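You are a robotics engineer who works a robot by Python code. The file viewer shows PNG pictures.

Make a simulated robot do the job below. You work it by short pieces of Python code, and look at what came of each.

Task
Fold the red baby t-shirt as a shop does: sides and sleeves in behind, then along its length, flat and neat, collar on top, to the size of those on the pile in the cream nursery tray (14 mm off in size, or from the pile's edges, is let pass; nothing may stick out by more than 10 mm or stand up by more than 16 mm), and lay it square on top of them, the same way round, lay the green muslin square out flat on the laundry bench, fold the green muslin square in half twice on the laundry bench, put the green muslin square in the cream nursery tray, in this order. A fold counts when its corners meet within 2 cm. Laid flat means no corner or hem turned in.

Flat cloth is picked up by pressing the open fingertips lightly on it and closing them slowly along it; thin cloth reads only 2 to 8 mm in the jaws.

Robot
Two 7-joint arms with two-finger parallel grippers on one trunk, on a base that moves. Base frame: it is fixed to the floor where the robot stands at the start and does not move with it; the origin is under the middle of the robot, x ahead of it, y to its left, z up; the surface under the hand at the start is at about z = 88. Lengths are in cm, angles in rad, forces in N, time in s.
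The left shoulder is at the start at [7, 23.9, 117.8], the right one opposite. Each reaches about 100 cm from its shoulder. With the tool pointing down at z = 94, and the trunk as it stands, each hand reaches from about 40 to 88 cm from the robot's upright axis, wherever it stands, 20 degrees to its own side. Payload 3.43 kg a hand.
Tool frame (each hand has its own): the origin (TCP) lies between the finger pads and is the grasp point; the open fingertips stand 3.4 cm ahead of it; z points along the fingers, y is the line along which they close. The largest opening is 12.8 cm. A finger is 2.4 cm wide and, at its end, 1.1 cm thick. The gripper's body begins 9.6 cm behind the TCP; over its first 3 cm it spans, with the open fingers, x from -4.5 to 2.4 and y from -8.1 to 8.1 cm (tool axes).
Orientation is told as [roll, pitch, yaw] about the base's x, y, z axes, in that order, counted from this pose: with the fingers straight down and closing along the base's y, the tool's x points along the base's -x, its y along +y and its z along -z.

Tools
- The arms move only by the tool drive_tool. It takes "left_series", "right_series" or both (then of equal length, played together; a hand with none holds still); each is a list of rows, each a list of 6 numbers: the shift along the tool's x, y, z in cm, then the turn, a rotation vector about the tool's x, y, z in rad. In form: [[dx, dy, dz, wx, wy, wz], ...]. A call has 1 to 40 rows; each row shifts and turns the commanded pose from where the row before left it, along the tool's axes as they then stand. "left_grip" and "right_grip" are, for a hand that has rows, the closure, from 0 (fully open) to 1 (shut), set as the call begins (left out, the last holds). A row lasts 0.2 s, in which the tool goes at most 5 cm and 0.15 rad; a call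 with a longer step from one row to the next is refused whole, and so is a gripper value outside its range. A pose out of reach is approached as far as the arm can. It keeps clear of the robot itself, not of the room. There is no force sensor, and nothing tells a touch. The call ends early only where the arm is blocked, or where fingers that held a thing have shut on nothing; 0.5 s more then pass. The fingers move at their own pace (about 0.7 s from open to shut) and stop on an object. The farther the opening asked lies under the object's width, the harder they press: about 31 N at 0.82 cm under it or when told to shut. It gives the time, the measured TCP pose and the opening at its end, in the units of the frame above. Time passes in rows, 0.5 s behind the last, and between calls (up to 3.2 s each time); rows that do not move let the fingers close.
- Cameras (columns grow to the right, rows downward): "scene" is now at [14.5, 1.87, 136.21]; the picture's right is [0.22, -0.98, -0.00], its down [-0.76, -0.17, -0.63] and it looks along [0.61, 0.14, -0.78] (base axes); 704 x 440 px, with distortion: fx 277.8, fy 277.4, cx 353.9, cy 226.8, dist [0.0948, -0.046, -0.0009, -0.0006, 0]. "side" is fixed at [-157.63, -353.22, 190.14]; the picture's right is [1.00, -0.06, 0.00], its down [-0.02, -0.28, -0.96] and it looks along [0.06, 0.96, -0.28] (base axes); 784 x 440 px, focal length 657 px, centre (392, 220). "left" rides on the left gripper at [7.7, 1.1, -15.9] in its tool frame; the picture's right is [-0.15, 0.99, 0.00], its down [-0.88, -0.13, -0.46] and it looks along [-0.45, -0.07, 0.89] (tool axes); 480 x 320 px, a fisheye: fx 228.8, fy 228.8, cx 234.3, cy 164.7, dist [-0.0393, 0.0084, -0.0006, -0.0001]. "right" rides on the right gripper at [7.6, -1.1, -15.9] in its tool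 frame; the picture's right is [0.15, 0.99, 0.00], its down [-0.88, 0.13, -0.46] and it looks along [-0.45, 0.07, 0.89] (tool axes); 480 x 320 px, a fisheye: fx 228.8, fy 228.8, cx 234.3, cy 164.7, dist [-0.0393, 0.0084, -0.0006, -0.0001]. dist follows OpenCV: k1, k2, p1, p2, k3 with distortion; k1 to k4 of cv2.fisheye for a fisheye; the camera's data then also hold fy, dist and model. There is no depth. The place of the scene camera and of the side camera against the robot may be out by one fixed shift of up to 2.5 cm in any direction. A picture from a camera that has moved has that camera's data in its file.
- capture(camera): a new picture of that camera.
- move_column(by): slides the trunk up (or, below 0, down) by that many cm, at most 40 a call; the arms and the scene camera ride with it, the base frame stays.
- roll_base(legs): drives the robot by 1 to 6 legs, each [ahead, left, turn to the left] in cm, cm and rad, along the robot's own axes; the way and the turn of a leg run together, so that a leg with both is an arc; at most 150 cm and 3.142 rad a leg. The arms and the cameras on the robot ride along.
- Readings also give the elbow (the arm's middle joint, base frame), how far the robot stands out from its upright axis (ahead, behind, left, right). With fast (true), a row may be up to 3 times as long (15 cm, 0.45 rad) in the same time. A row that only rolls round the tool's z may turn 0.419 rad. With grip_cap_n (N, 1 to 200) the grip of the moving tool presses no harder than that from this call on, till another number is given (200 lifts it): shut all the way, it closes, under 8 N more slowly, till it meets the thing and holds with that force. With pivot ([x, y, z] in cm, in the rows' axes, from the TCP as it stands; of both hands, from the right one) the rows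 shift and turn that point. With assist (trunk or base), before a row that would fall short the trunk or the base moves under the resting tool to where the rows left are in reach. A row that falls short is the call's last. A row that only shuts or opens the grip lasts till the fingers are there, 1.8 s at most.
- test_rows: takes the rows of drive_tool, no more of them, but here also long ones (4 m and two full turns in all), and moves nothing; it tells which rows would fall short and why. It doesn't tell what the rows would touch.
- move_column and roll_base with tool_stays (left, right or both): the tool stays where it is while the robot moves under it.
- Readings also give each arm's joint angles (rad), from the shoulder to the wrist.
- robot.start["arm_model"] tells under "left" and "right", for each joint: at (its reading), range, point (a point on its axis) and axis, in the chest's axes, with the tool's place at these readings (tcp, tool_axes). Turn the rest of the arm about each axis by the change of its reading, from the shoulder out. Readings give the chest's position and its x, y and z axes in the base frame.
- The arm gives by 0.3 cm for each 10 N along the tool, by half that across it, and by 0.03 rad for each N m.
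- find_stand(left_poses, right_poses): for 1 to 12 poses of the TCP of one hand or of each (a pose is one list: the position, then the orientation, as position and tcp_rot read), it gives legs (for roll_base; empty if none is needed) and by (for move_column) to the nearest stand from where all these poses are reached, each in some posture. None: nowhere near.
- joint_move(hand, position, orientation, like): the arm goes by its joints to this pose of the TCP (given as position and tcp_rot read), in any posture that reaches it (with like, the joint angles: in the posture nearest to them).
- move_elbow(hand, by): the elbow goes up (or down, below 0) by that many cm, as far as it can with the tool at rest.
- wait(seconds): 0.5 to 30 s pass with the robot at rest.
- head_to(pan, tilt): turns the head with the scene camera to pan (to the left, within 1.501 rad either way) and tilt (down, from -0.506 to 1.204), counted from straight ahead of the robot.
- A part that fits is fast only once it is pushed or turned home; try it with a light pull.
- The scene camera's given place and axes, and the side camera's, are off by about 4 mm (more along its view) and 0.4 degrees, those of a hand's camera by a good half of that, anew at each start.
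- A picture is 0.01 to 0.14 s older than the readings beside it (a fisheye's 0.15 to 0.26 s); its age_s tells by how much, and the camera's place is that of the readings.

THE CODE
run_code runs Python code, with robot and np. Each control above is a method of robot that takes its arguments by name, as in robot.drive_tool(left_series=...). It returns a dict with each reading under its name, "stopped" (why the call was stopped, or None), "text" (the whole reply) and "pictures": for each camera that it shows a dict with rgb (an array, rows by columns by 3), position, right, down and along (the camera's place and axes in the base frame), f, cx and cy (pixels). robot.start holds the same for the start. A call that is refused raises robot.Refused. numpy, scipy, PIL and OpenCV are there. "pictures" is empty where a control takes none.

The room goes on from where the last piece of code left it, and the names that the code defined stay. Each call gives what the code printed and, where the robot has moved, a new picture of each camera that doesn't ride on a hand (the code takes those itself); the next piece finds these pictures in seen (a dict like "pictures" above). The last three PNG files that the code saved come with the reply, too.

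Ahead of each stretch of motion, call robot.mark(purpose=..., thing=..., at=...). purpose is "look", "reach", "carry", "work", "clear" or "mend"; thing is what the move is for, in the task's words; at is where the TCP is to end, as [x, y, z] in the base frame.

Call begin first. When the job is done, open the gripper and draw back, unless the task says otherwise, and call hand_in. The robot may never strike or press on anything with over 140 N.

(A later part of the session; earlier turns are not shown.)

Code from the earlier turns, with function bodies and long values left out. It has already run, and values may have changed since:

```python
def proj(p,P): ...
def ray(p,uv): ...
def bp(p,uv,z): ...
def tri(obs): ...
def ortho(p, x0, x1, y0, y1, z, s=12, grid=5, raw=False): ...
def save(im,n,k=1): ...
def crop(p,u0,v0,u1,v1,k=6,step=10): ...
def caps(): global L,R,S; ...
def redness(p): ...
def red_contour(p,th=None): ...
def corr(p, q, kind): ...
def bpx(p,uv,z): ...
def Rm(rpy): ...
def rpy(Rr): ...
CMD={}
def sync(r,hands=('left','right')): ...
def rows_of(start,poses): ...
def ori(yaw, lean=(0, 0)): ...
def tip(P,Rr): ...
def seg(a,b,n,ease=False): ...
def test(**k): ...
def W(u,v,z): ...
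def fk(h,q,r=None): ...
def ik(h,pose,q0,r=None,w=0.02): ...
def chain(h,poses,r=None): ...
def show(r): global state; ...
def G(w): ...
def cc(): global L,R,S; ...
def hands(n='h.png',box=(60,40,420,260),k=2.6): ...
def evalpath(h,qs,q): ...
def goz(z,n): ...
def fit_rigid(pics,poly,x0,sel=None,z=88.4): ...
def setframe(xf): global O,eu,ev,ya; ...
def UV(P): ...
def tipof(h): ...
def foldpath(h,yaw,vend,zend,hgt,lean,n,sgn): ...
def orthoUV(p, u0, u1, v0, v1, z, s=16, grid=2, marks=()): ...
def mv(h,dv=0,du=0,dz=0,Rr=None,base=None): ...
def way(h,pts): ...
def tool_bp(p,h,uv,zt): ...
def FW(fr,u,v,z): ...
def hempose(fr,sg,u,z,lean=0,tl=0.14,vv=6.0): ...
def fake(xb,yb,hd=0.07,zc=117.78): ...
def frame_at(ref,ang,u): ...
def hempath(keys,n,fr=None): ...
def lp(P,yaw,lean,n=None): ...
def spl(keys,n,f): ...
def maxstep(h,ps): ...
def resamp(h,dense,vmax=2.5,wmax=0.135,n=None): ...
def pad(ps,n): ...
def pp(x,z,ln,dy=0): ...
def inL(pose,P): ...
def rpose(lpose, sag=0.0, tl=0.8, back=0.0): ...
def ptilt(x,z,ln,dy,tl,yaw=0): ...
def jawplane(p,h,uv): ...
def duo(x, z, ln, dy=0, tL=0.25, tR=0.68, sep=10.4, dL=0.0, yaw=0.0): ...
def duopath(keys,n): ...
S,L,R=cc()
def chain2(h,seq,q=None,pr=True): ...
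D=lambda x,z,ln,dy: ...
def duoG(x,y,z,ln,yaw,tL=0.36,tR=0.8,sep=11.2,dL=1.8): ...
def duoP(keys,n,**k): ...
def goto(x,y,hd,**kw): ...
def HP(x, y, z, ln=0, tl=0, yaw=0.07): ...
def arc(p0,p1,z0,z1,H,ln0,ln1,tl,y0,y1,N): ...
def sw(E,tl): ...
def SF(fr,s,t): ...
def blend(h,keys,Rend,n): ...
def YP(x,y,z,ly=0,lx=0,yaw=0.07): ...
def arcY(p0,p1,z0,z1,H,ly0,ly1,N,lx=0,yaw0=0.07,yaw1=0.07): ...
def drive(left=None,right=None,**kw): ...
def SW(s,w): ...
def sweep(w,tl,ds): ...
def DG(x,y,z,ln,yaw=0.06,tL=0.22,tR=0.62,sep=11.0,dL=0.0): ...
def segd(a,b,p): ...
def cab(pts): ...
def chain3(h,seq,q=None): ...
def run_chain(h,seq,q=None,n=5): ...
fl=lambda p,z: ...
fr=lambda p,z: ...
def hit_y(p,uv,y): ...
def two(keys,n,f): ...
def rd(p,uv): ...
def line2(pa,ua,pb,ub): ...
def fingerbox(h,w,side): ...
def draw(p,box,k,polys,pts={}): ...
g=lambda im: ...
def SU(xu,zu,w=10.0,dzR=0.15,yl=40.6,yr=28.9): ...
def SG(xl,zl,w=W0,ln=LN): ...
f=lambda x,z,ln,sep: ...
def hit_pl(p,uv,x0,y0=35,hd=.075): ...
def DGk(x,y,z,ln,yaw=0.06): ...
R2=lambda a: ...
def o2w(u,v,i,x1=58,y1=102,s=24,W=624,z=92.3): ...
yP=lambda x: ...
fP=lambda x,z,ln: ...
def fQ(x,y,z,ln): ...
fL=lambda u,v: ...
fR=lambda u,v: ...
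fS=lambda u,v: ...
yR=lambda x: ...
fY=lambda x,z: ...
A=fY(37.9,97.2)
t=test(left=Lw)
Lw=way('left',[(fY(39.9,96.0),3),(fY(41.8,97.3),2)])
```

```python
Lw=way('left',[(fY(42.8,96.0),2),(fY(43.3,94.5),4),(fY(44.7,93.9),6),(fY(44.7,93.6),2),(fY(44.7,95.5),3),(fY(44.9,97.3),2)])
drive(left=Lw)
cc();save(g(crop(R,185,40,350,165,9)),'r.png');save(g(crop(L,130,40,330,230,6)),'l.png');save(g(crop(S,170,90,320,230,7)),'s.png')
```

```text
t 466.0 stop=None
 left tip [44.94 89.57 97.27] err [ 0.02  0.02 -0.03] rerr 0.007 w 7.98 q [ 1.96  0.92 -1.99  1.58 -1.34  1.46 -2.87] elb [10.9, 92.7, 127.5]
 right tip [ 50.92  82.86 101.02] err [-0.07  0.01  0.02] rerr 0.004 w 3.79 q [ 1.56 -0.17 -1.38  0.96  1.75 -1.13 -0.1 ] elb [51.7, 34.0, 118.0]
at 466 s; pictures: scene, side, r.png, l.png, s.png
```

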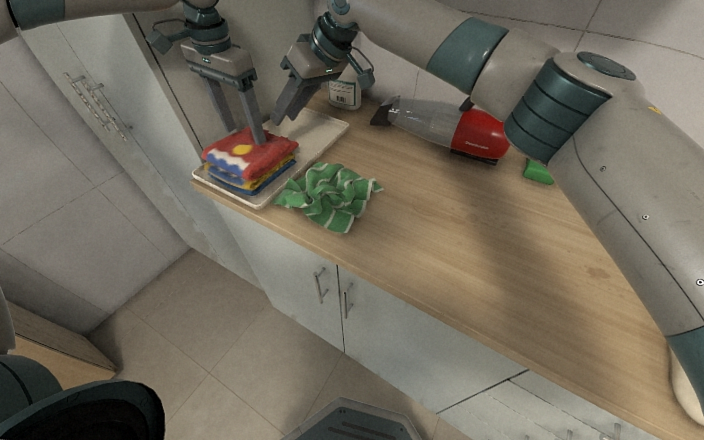

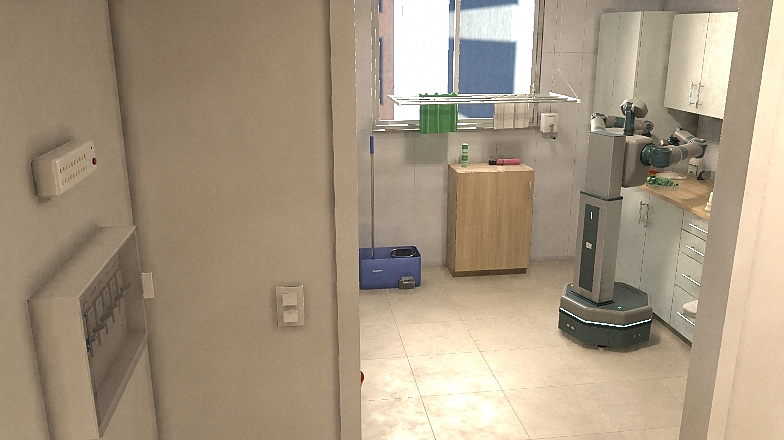

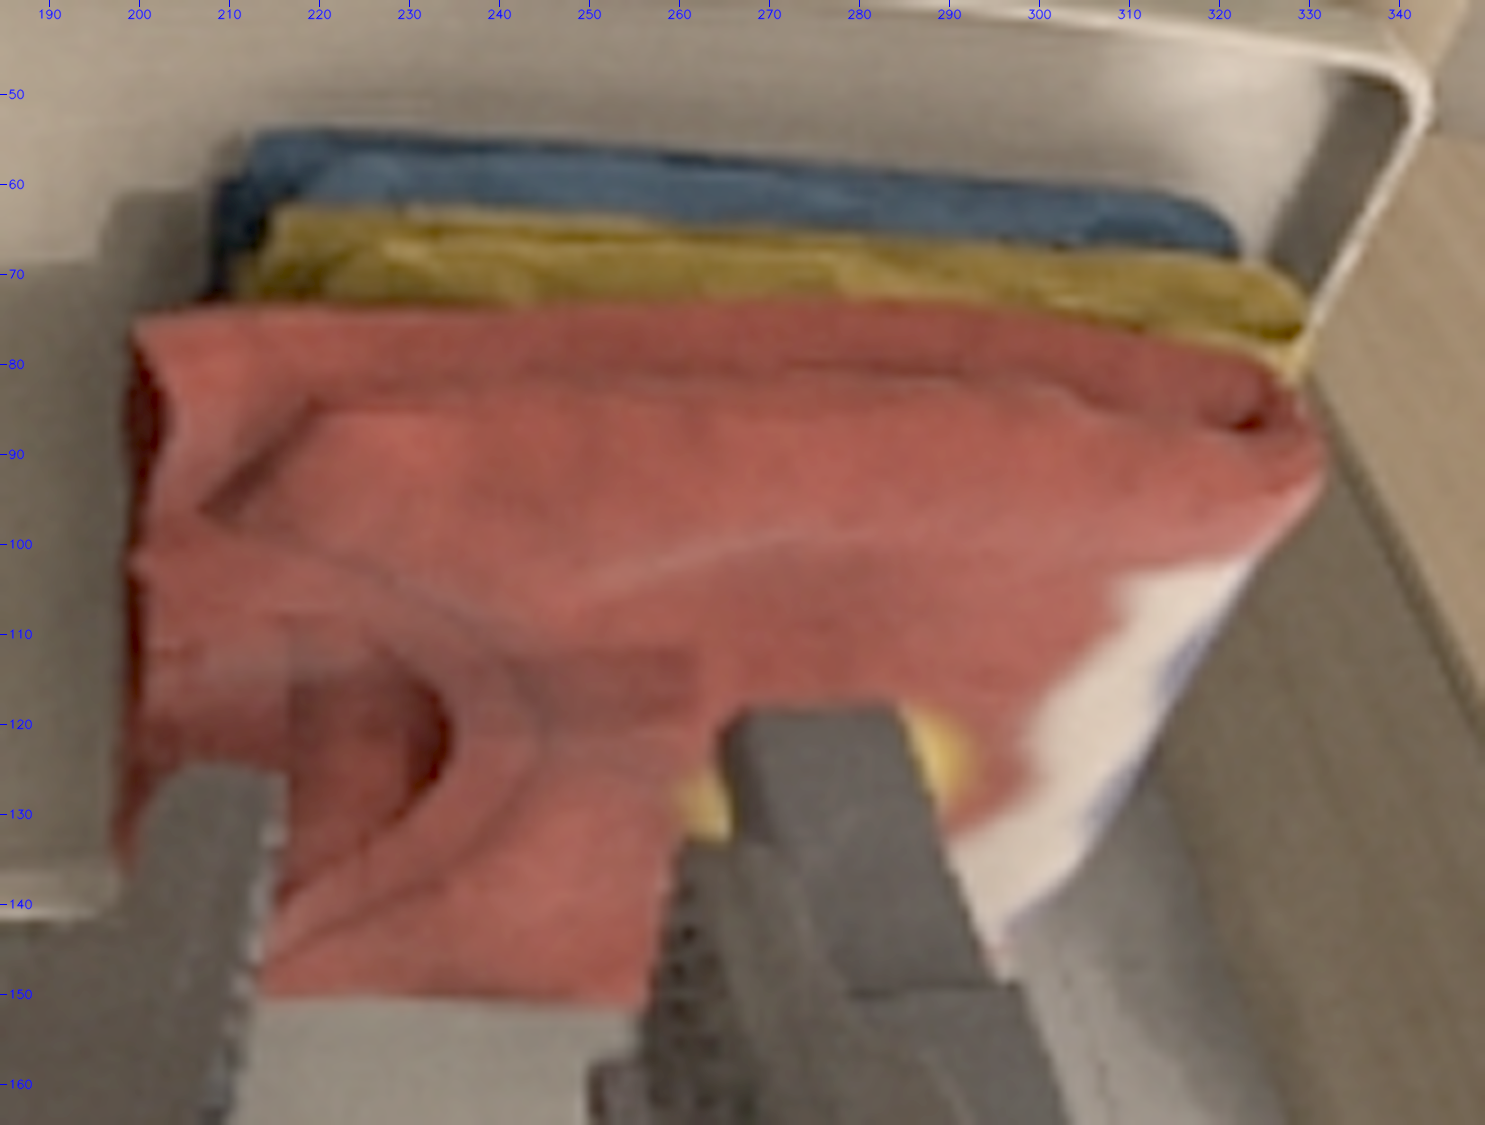

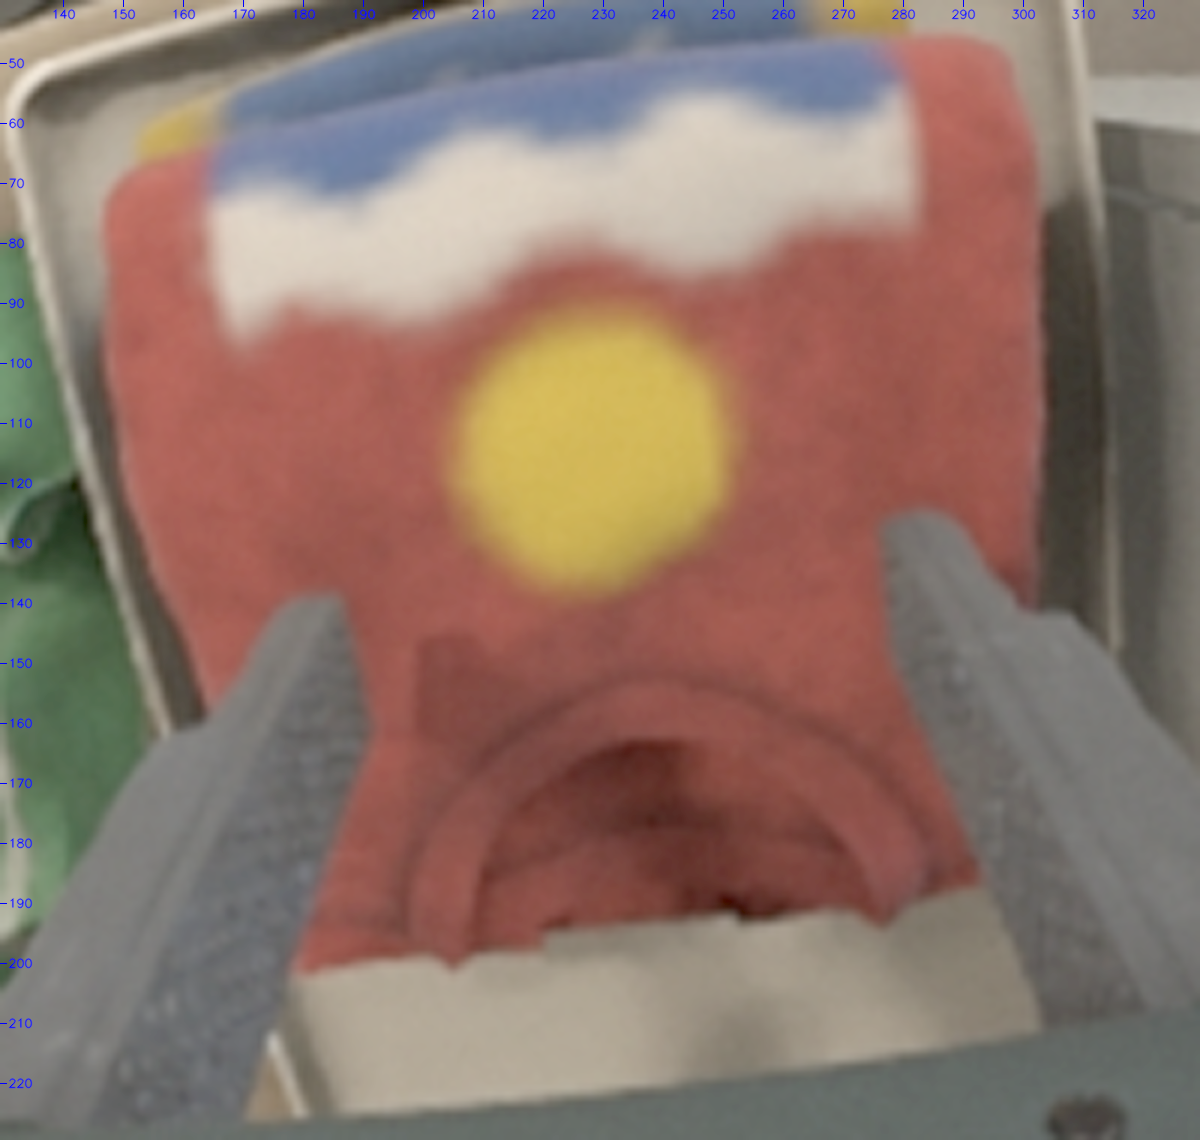

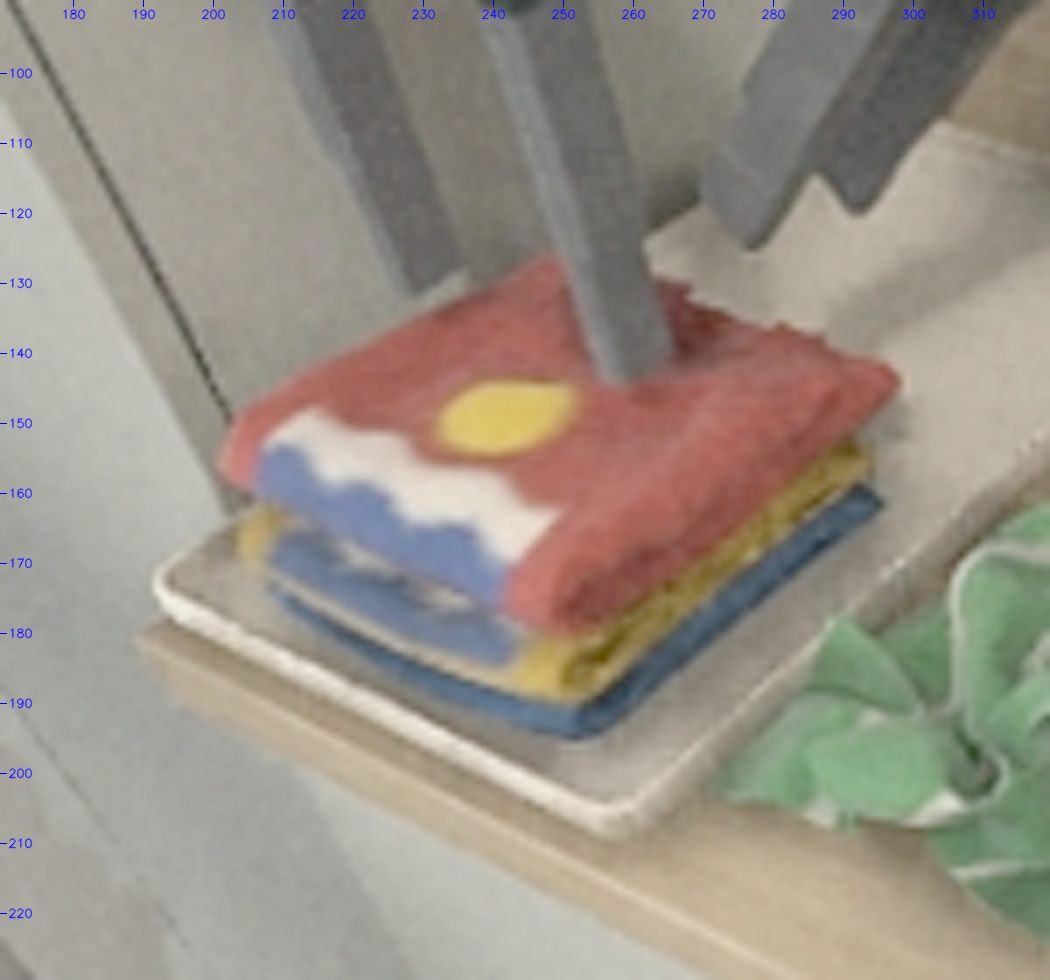

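```python
ON2=dict(S=S,L=L,R=R)
for nm,ob in dict(sun=[(L,(228,115)),(S,(242,149.5))],collarR=[(L,(205,201)),(R,(199,102))],neckfront=[(L,(237,163)),(R,(235,122))],
   flapR=[(L,(220,198)),(R,(200.5,112))],hemR=[(R,(199.5,76.5)),(S,(298,144))],loop=[(R,(324,86)),(S,(251,176))],whiteR=[(R,(308.5,104.5)),(S,(249.5,162.5)),(L,(169,98))],whiteL=[(L,(282,78)),(S,(214,148))],
   blueR=[(L,(165,72)),(S,(243.5,170))],blueL=[(L,(278,55)),(S,(207,153.5))]).items():
    P,e_=tri(ob);print(nm,np.round(P,2),np.round(np.array(e_),1).tolist())
for uv in [(219,84),(208,96),(331,90),(326,81)]:
    print(uv,[np.round(hit_y(R,uv,y),1) for y in (81.3,82,83,84.5)])
save(np.hstack([ortho(L,30,58,76,102,93.3,24,2),ortho(L,30,58,76,102,91.3,24,2),ortho(R,30,58,76,102,93.3,24,2)]),'o.png')
print(L['position'])
```

```text
sun [42.78 89.2  94.44] [[0.2, -0.7], [0.3, -0.2]]
collarR [53.68 85.4  93.7 ] [[0.2, 0.2], [0.2, -0.2]]
neckfront [48.63 89.67 93.6 ] [[-0.3, -0.4], [-0.3, 0.3]]
flapR [53.37 87.31 93.64] [[0.1, 0.2], [0.2, -0.2]]
hemR [53.82 82.33 92.65] [[-0.0, -0.2], [-0.1, -0.1]]
loop [38.34 81.89 93.33] [[0.0, -0.2], [-0.1, -0.1]]
whiteR [40.36 83.75 94.99] [[1.1, -0.9], [0.4, -0.7], [1.5, -0.5]]
whiteL [39.32 94.72 94.37] [[0.1, -0.4], [0.2, -0.1]]
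blueR [37.88 83.34 94.49] [[-0.3, 1.1], [-0.5, 0.2]]
blueL [37.06 94.4  94.3 ] [[-0.1, 0.2], [-0.1, 0.0]]
(219, 84) [array([52.1, 81.3, 95. ]), array([51.9, 82. , 94.3]), array([51.6, 83. , 93.2]), array([51.2, 84.5, 91.6])]
(208, 96) [array([53.3, 81.3, 96.7]), array([53.2, 82. , 96. ]), array([53. , 83. , 95.1]), array([52.7, 84.5, 93.6])]
(331, 90) [array([38.2, 81.3, 94.6]), array([37.3, 82. , 93.8]), array([36.2, 83. , 92.7]), array([34.4, 84.5, 91.1])]
(326, 81) [array([38.2, 81.3, 93. ]), array([37.4, 82. , 92.1]), array([36.2, 83. , 90.9]), array([34.5, 84.5, 89.1])]
[ 37.036  90.19  116.572]
at 466 s; pictures: o.png
```

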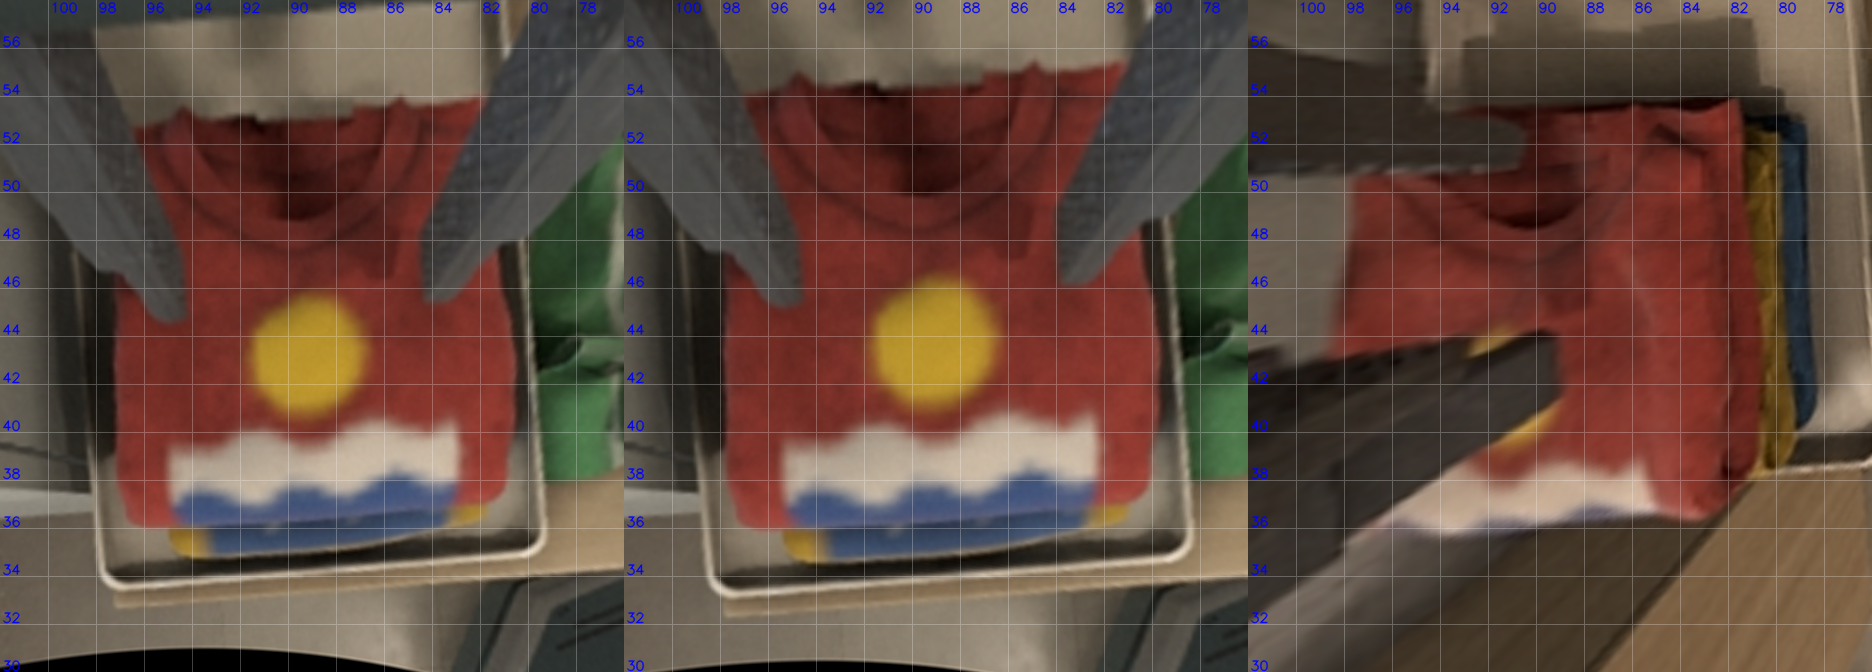

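```python
robot.mark(purpose='work',thing='red baby t-shirt',at=[53.3,89.4,95.9])
fY2=lambda x,z,yaw=0.11:YP(x,89.4+0.07*(x-54),z,0,0,yaw)
Rp=(CMD['right'][0]+np.array([-0.5,-6.0,-1.0]),CMD['right'][1])
Rw=way('right',[(Rp,4),(Rp,20)])
Lw=way('left',[(fY2(46.5,97.4,.08),3),(fY2(54.5,97.0),4),(fY2(55.7,95.5),2),(fY2(55.5,92.5),4),(fY2(54.6,92.5),2),(fY2(53.3,92.5),7),(fY2(53.3,92.5),2)])
t=test(left=Lw,right=Rw)
if 'every row' in t['text']:
    drive(left=Lw[:3],right=Rw[:3],quiet=True) if False else None
    drive(left=Lw,right=Rw,lw=11.8)
cc();save(g(crop(R,170,50,335,185,9)),'r.png');save(g(crop(L,110,0,350,190,5)),'l.png');save(g(crop(S,170,90,320,230,7)),'s.png')
```

```text
every row is in reach
t 470.8 stop=None
 left tip [53.36 89.41 92.46] err [ 0.04  0.06 -0.04] rerr 0.005 w 11.79 q [ 1.82  0.72 -1.98  1.29 -1.33  1.38 -2.92] elb [19.3, 89.5, 125.1]
 right tip [50.43 76.83 99.98] err [-0.06 -0.02 -0.02] rerr 0.004 w 3.79 q [ 1.54  0.01 -1.42  1.26  1.72 -1.08  0.04] elb [55.6, 27.6, 117.2]
at 471 s; pictures: scene, side, r.png, l.png, s.png
```

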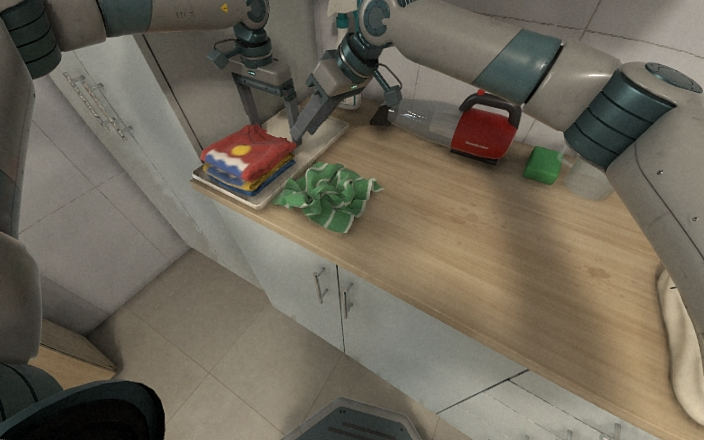

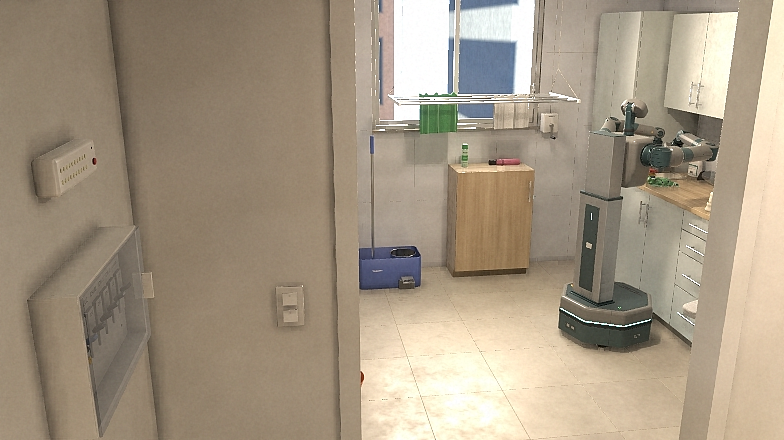

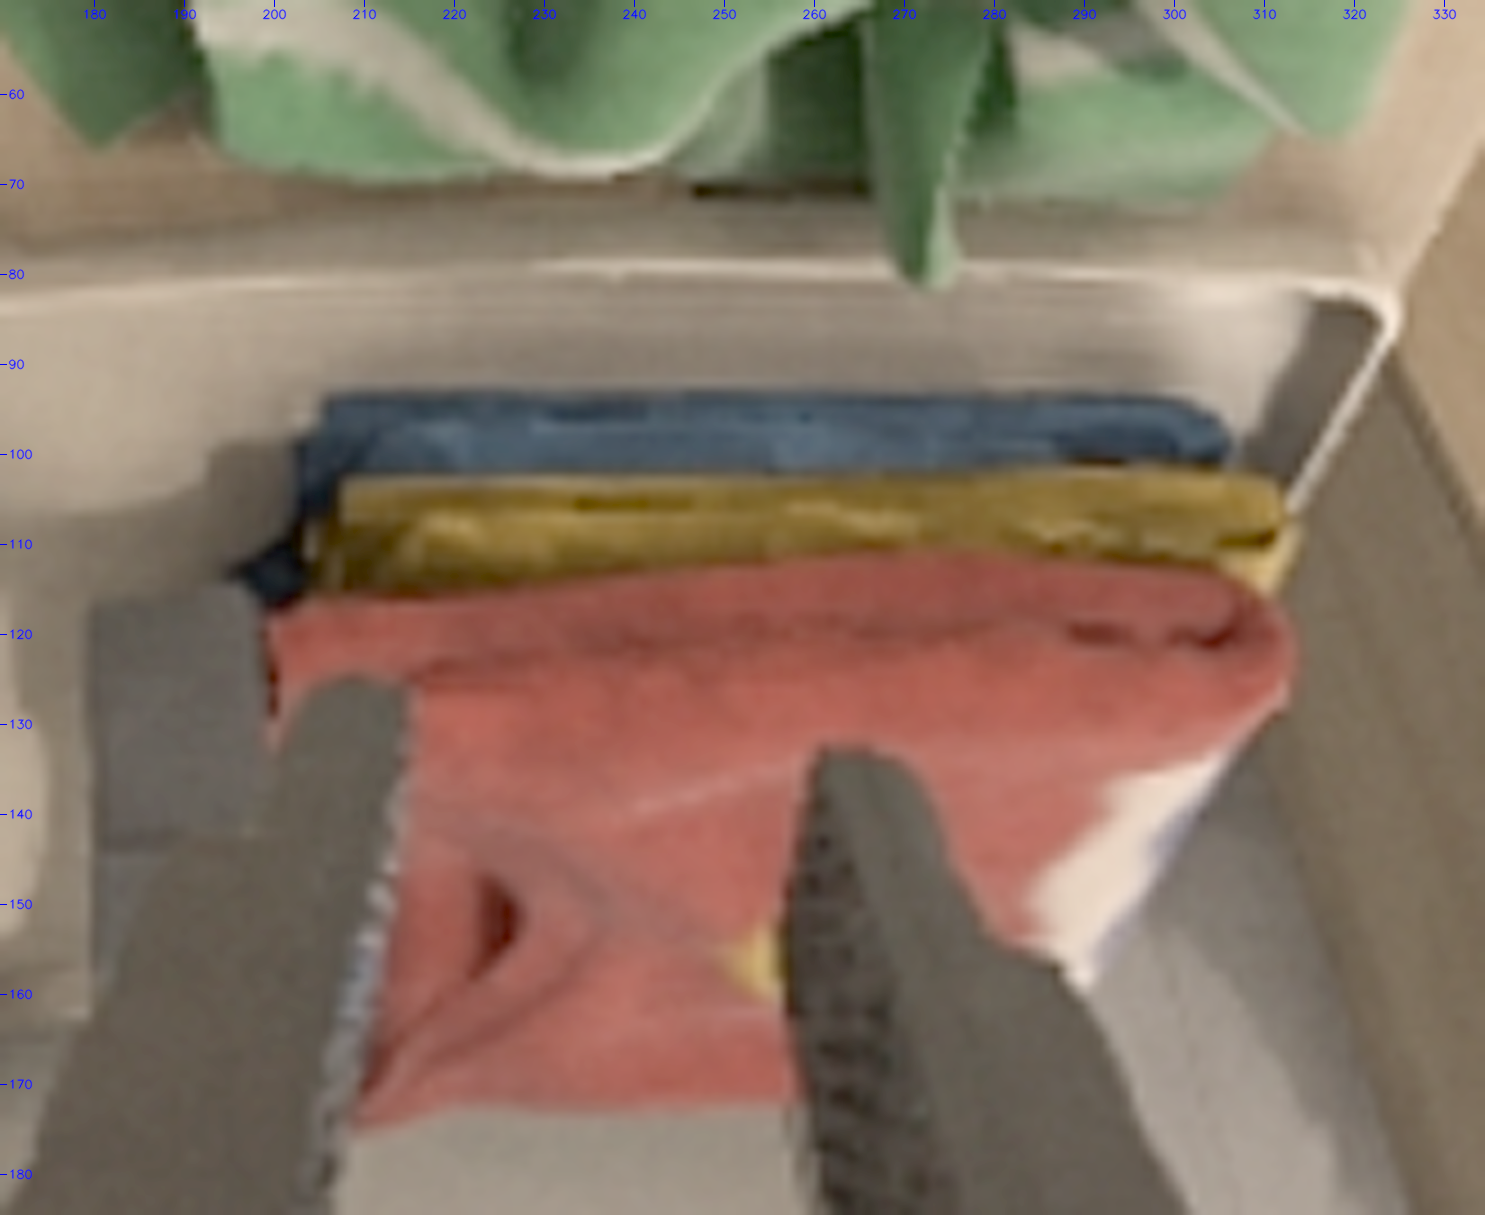

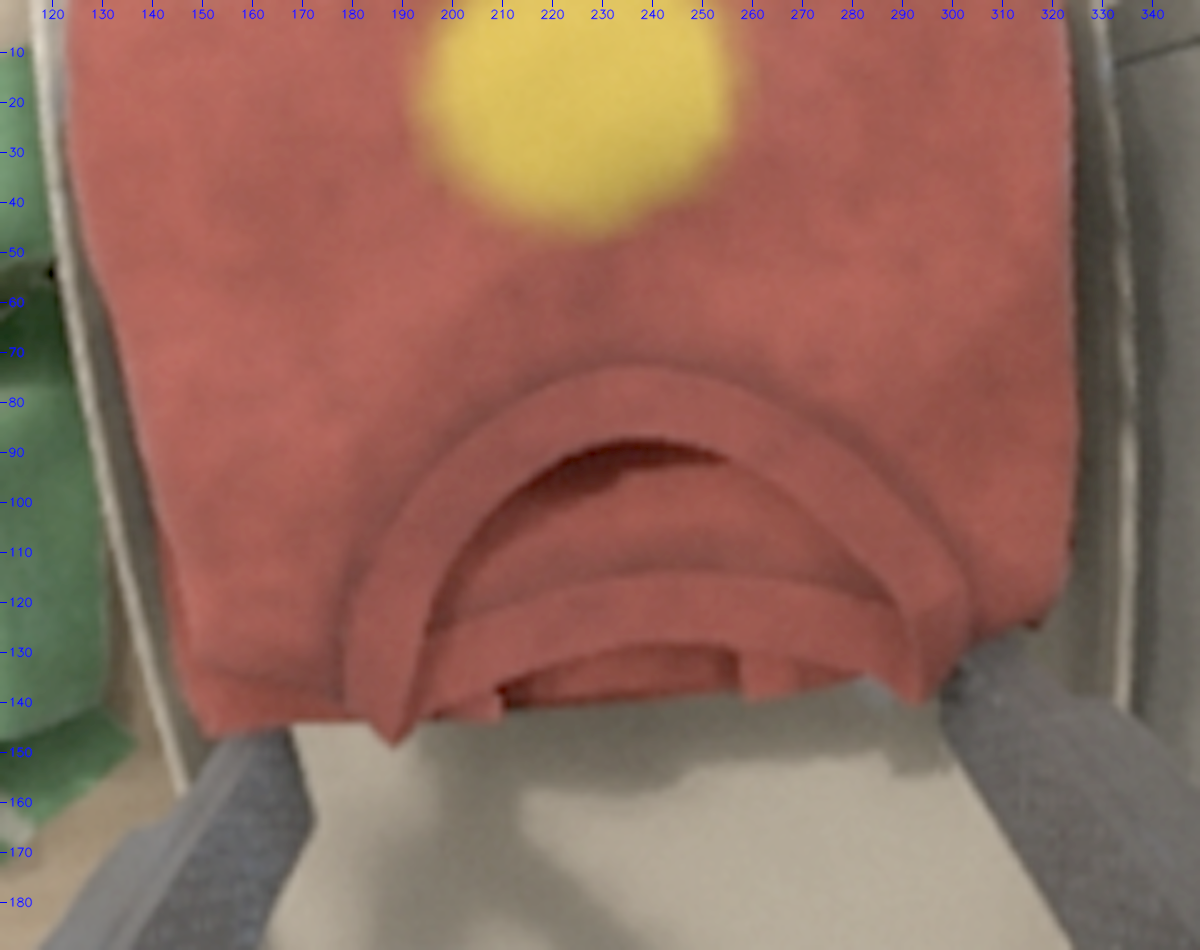

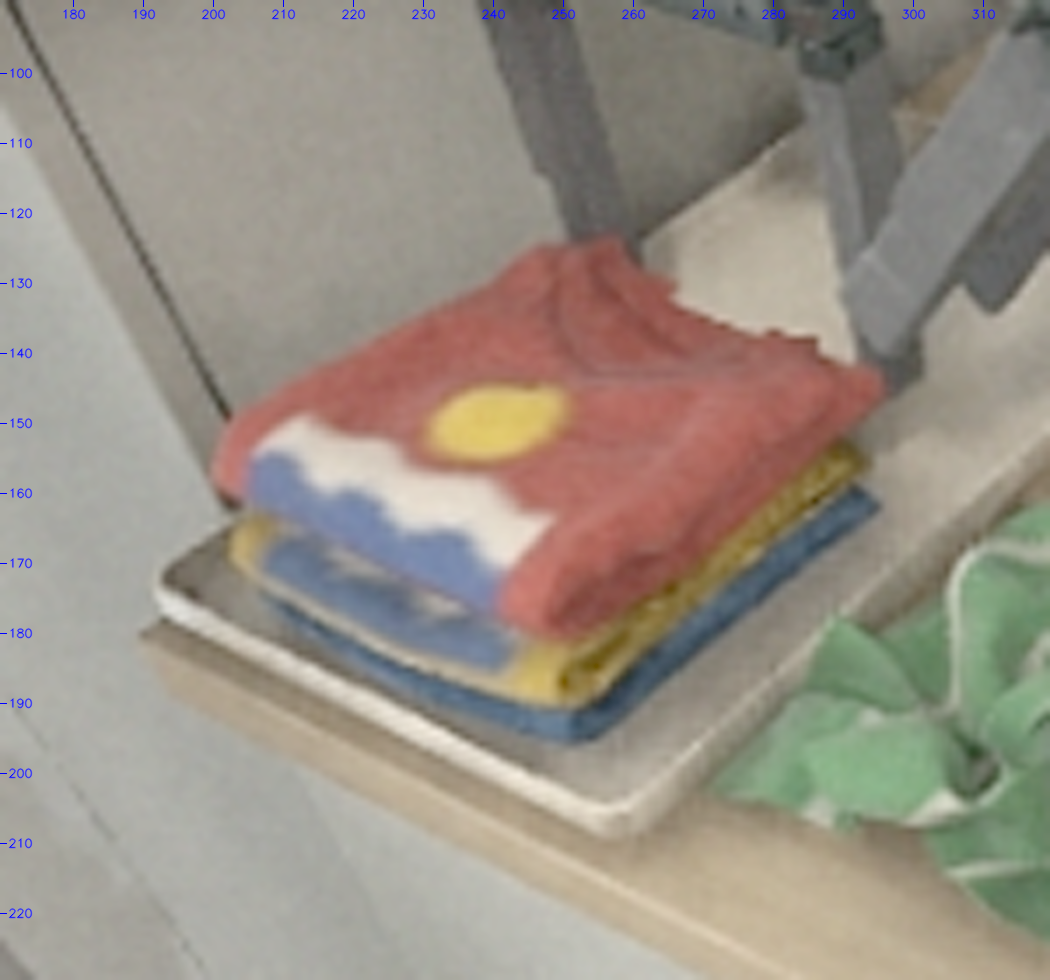

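```python
ON3=dict(S=S,L=L,R=R)
print('now')
for nm,uv,y in [('blue far',(205.5,94),81.5),('blue fold',(306,99),82),('yel far',(207.5,103),81.6),('yel loop',(310,109.5),81.7),('red loop',(306,120),81.9),('red fold',(313.5,122),81.9),('hemR',(199.5,119),82.4),('shR',(215,124.5),82.5),('side',(270,111),81.2),('crease',(270,119.5),81.2),('bluetip',(195,113),85.6)]:
    print(nm,np.round(hit_y(R,uv,y),2))
print('before');R_=ON2['R']
for nm,uv,y in [('blue far',(212.5,55),81.5),('blue fold',(322,65),82),('yel far',(215,63),81.6),('yel loop',(328,76),81.7),('red loop',(324,86),81.9),('red fold',(331.5,90),81.9),('hemR',(199.5,76.5),82.4),('shR',(219,84),82.5),('side',(283,73),81.2),('crease',(283,80.5),81.2)]:
    print(nm,np.round(hit_y(R_,uv,y),2))
print('crease tri',tri([(R,(290,120)),(R_,(303,84))]))
for nm,ob in dict(sun=[(L,(225,15)),(S,(240.7,150))],collarR=[(L,(188,149)),(S,(286.5,138.5))],collarL=[(L,(294,140)),(S,(257.5,123.5))],neck=[(L,(236,88)),(R,(227.5,151))]).items():
    P,e_=tri(ob);print(nm,np.round(P,2),np.round(np.array(e_),1).tolist())
save(np.hstack([ortho(L,30,58,76,102,93.3,24,2),ortho(ON2['L'],30,58,76,102,93.3,24,2)]),'o.png',1.4);print(L['position'])
save(L['rgb'],'l.png',2.5)
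```

```text
now
blue far [52.01 81.5  89.28]
blue fold [36.42 82.   89.04]
yel far [51.87 81.6  90.84]
yel loop [36.8  81.7  91.46]
red loop [38.14 81.9  93.34]
red fold [36.95 81.9  93.65]
hemR [52.99 82.4  92.82]
shR [51.09 82.5  93.69]
side [43.8  81.2  92.51]
crease [44.18 81.2  93.95]
bluetip [53.18 85.6  89.16]
before
blue far [52.21 81.5  89.66]
blue fold [36.27 82.   88.53]
yel far [52.05 81.6  91.12]
yel loop [36.77 81.7  91.34]
red loop [38.34 81.9  93.35]
red fold [37.37 81.9  93.92]
hemR [53.81 82.4  92.61]
shR [51.77 82.5  93.73]
side [44.35 81.2  92.67]
crease [44.79 81.2  94.04]
crease tri (array([40.45, 82.86, 92.54]), [array([-2.1, -0.8]), array([2.4, 0.9])])
sun [42.25 89.14 94.56] [[-0.9, 1.3], [-0.5, 0.0]]
collarR [53.24 85.38 93.26] [[0.1, -0.4], [0.1, -0.1]]
collarL [52.39 94.53 94.28] [[-0.3, 0.7], [-0.2, 0.1]]
neck [48.14 89.85 93.38] [[0.4, 1.1], [0.6, -0.2]]
[ 45.444  89.708 111.772]
at 471 s; pictures: o.png, l.png
```

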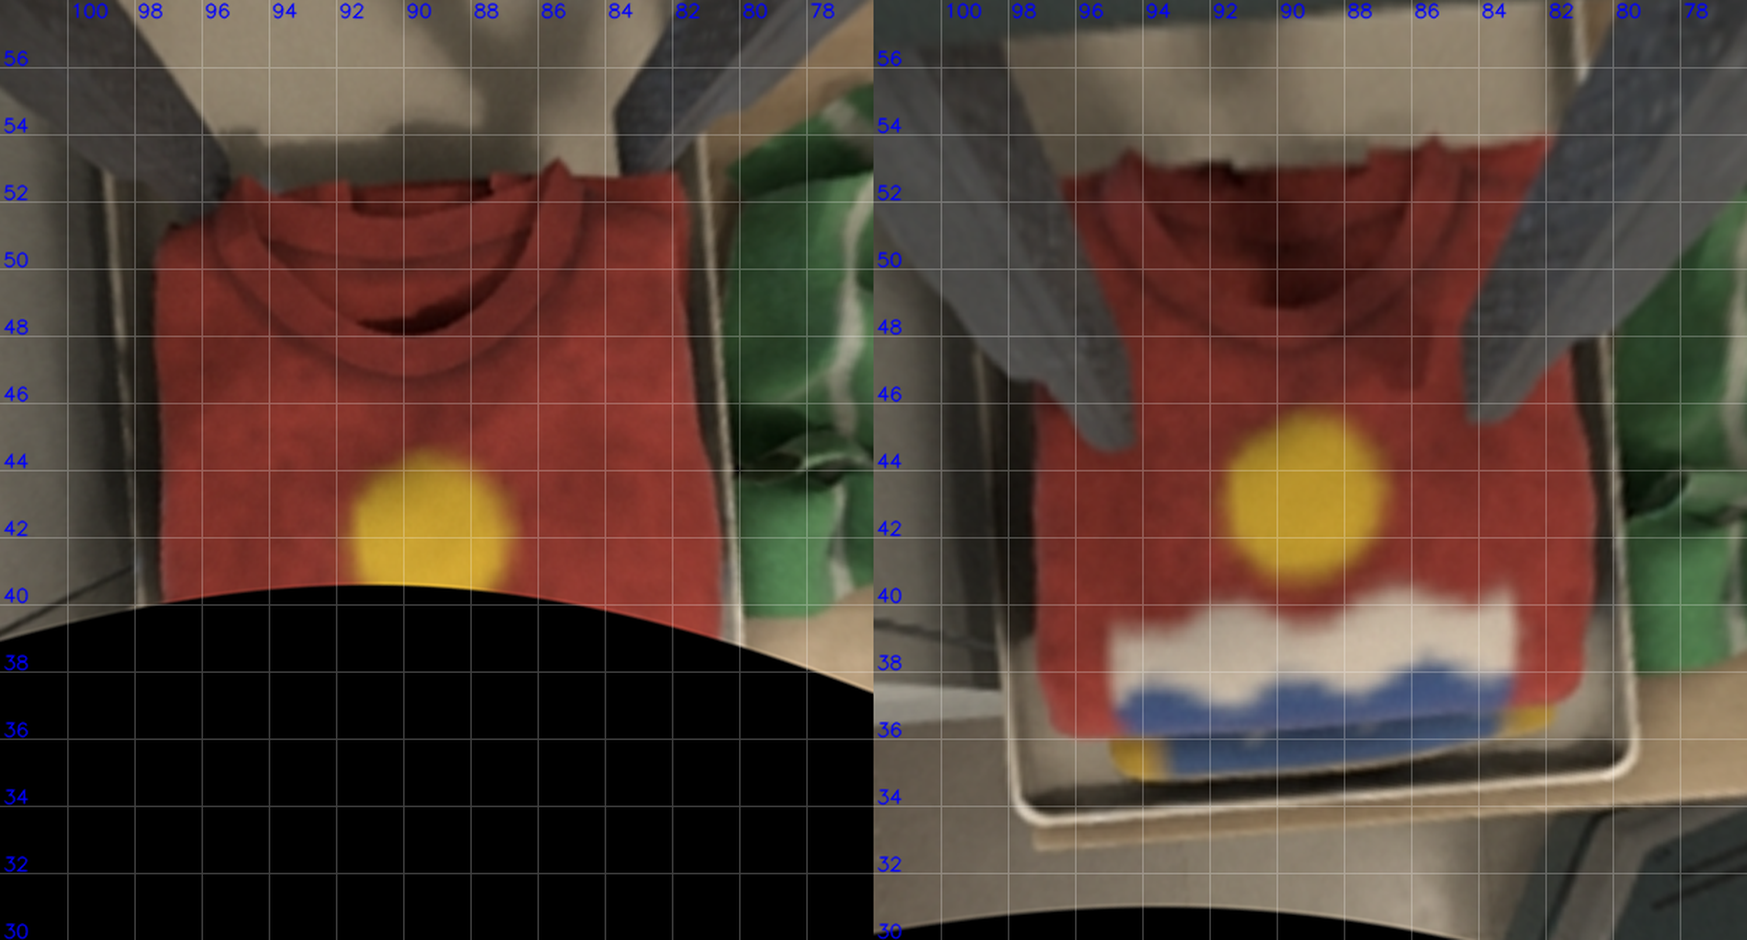

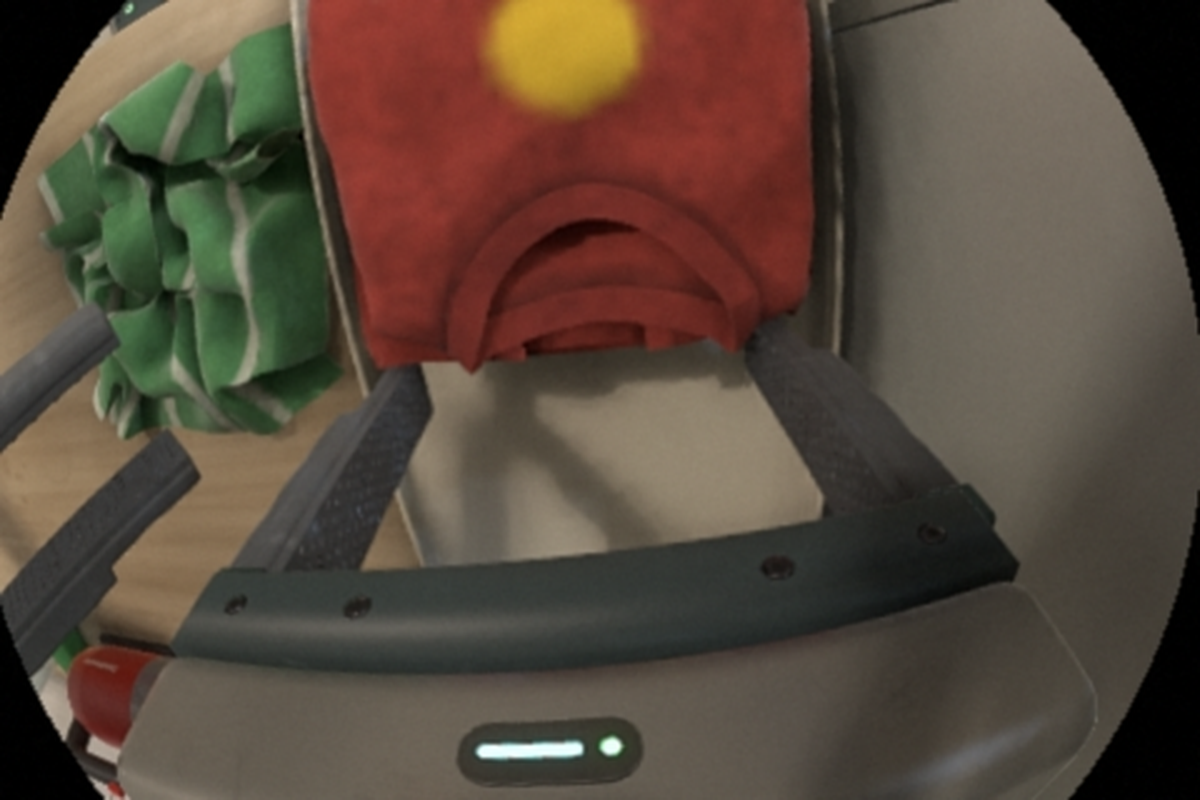

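```python
robot.mark(purpose='work',thing='red baby t-shirt',at=[39.8,89.2,96.8])
drive(left=way('left',[(fY2(54.7,92.7),4),(fY2(54.9,96.8),3)]),quiet=True)
Lw=way('left',[(fY(48,97.6),3),(fY(41.6,97),3),(fY(41.0,94.6),3),(fY(41.0,93.4),4),(fY(41.0,93.4),1)])
drive(left=Lw,lw=8.0)
cc();ON4=dict(S=S,L=L,R=R)
drive(left=way('left',[(fY(40.0,93.4),6),(fY(40.0,93.4),1)]))
cc()
save(g(np.vstack([crop(p,170,70,335,150,9) for p in (ON4['R'],R)])),'r.png');save(np.hstack([ortho(p,30,46,76,102,93.0,30,2) for p in (ON4['L'],L)]),'l.png');save(g(np.hstack([crop(p,180,110,310,220,6) for p in (ON4['S'],S)])),'s.png')
```

```text
t 476.4 stop=None
 left tip [40.96 89.31 93.61] err [-0.05 -0.    0.21] rerr 0.005 w 7.98 q [ 1.93  1.01 -2.01  1.71 -1.4   1.41 -2.83] elb [7.4, 94.0, 125.7]
 right tip [ 50.43  76.81 100.06] err [-0.06 -0.04  0.06] rerr 0.004 w 3.79 q [ 1.54  0.01 -1.42  1.26  1.72 -1.08  0.04] elb [55.6, 27.6, 117.3]
t 478.1 stop=None
 left tip [39.98 89.26 93.6 ] err [-0.03 -0.    0.2 ] rerr 0.004 w 7.98 q [ 1.94  1.04 -2.01  1.74 -1.41  1.41 -2.82] elb [6.4, 94.2, 125.5]
 right tip [ 50.43  76.83 100.04] err [-0.06 -0.02  0.04] rerr 0.004 w 3.79 q [ 1.54  0.01 -1.42  1.26  1.72 -1.08  0.04] elb [55.6, 27.6, 117.3]
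at 478 s; pictures: scene, side, r.png, l.png, s.png
```

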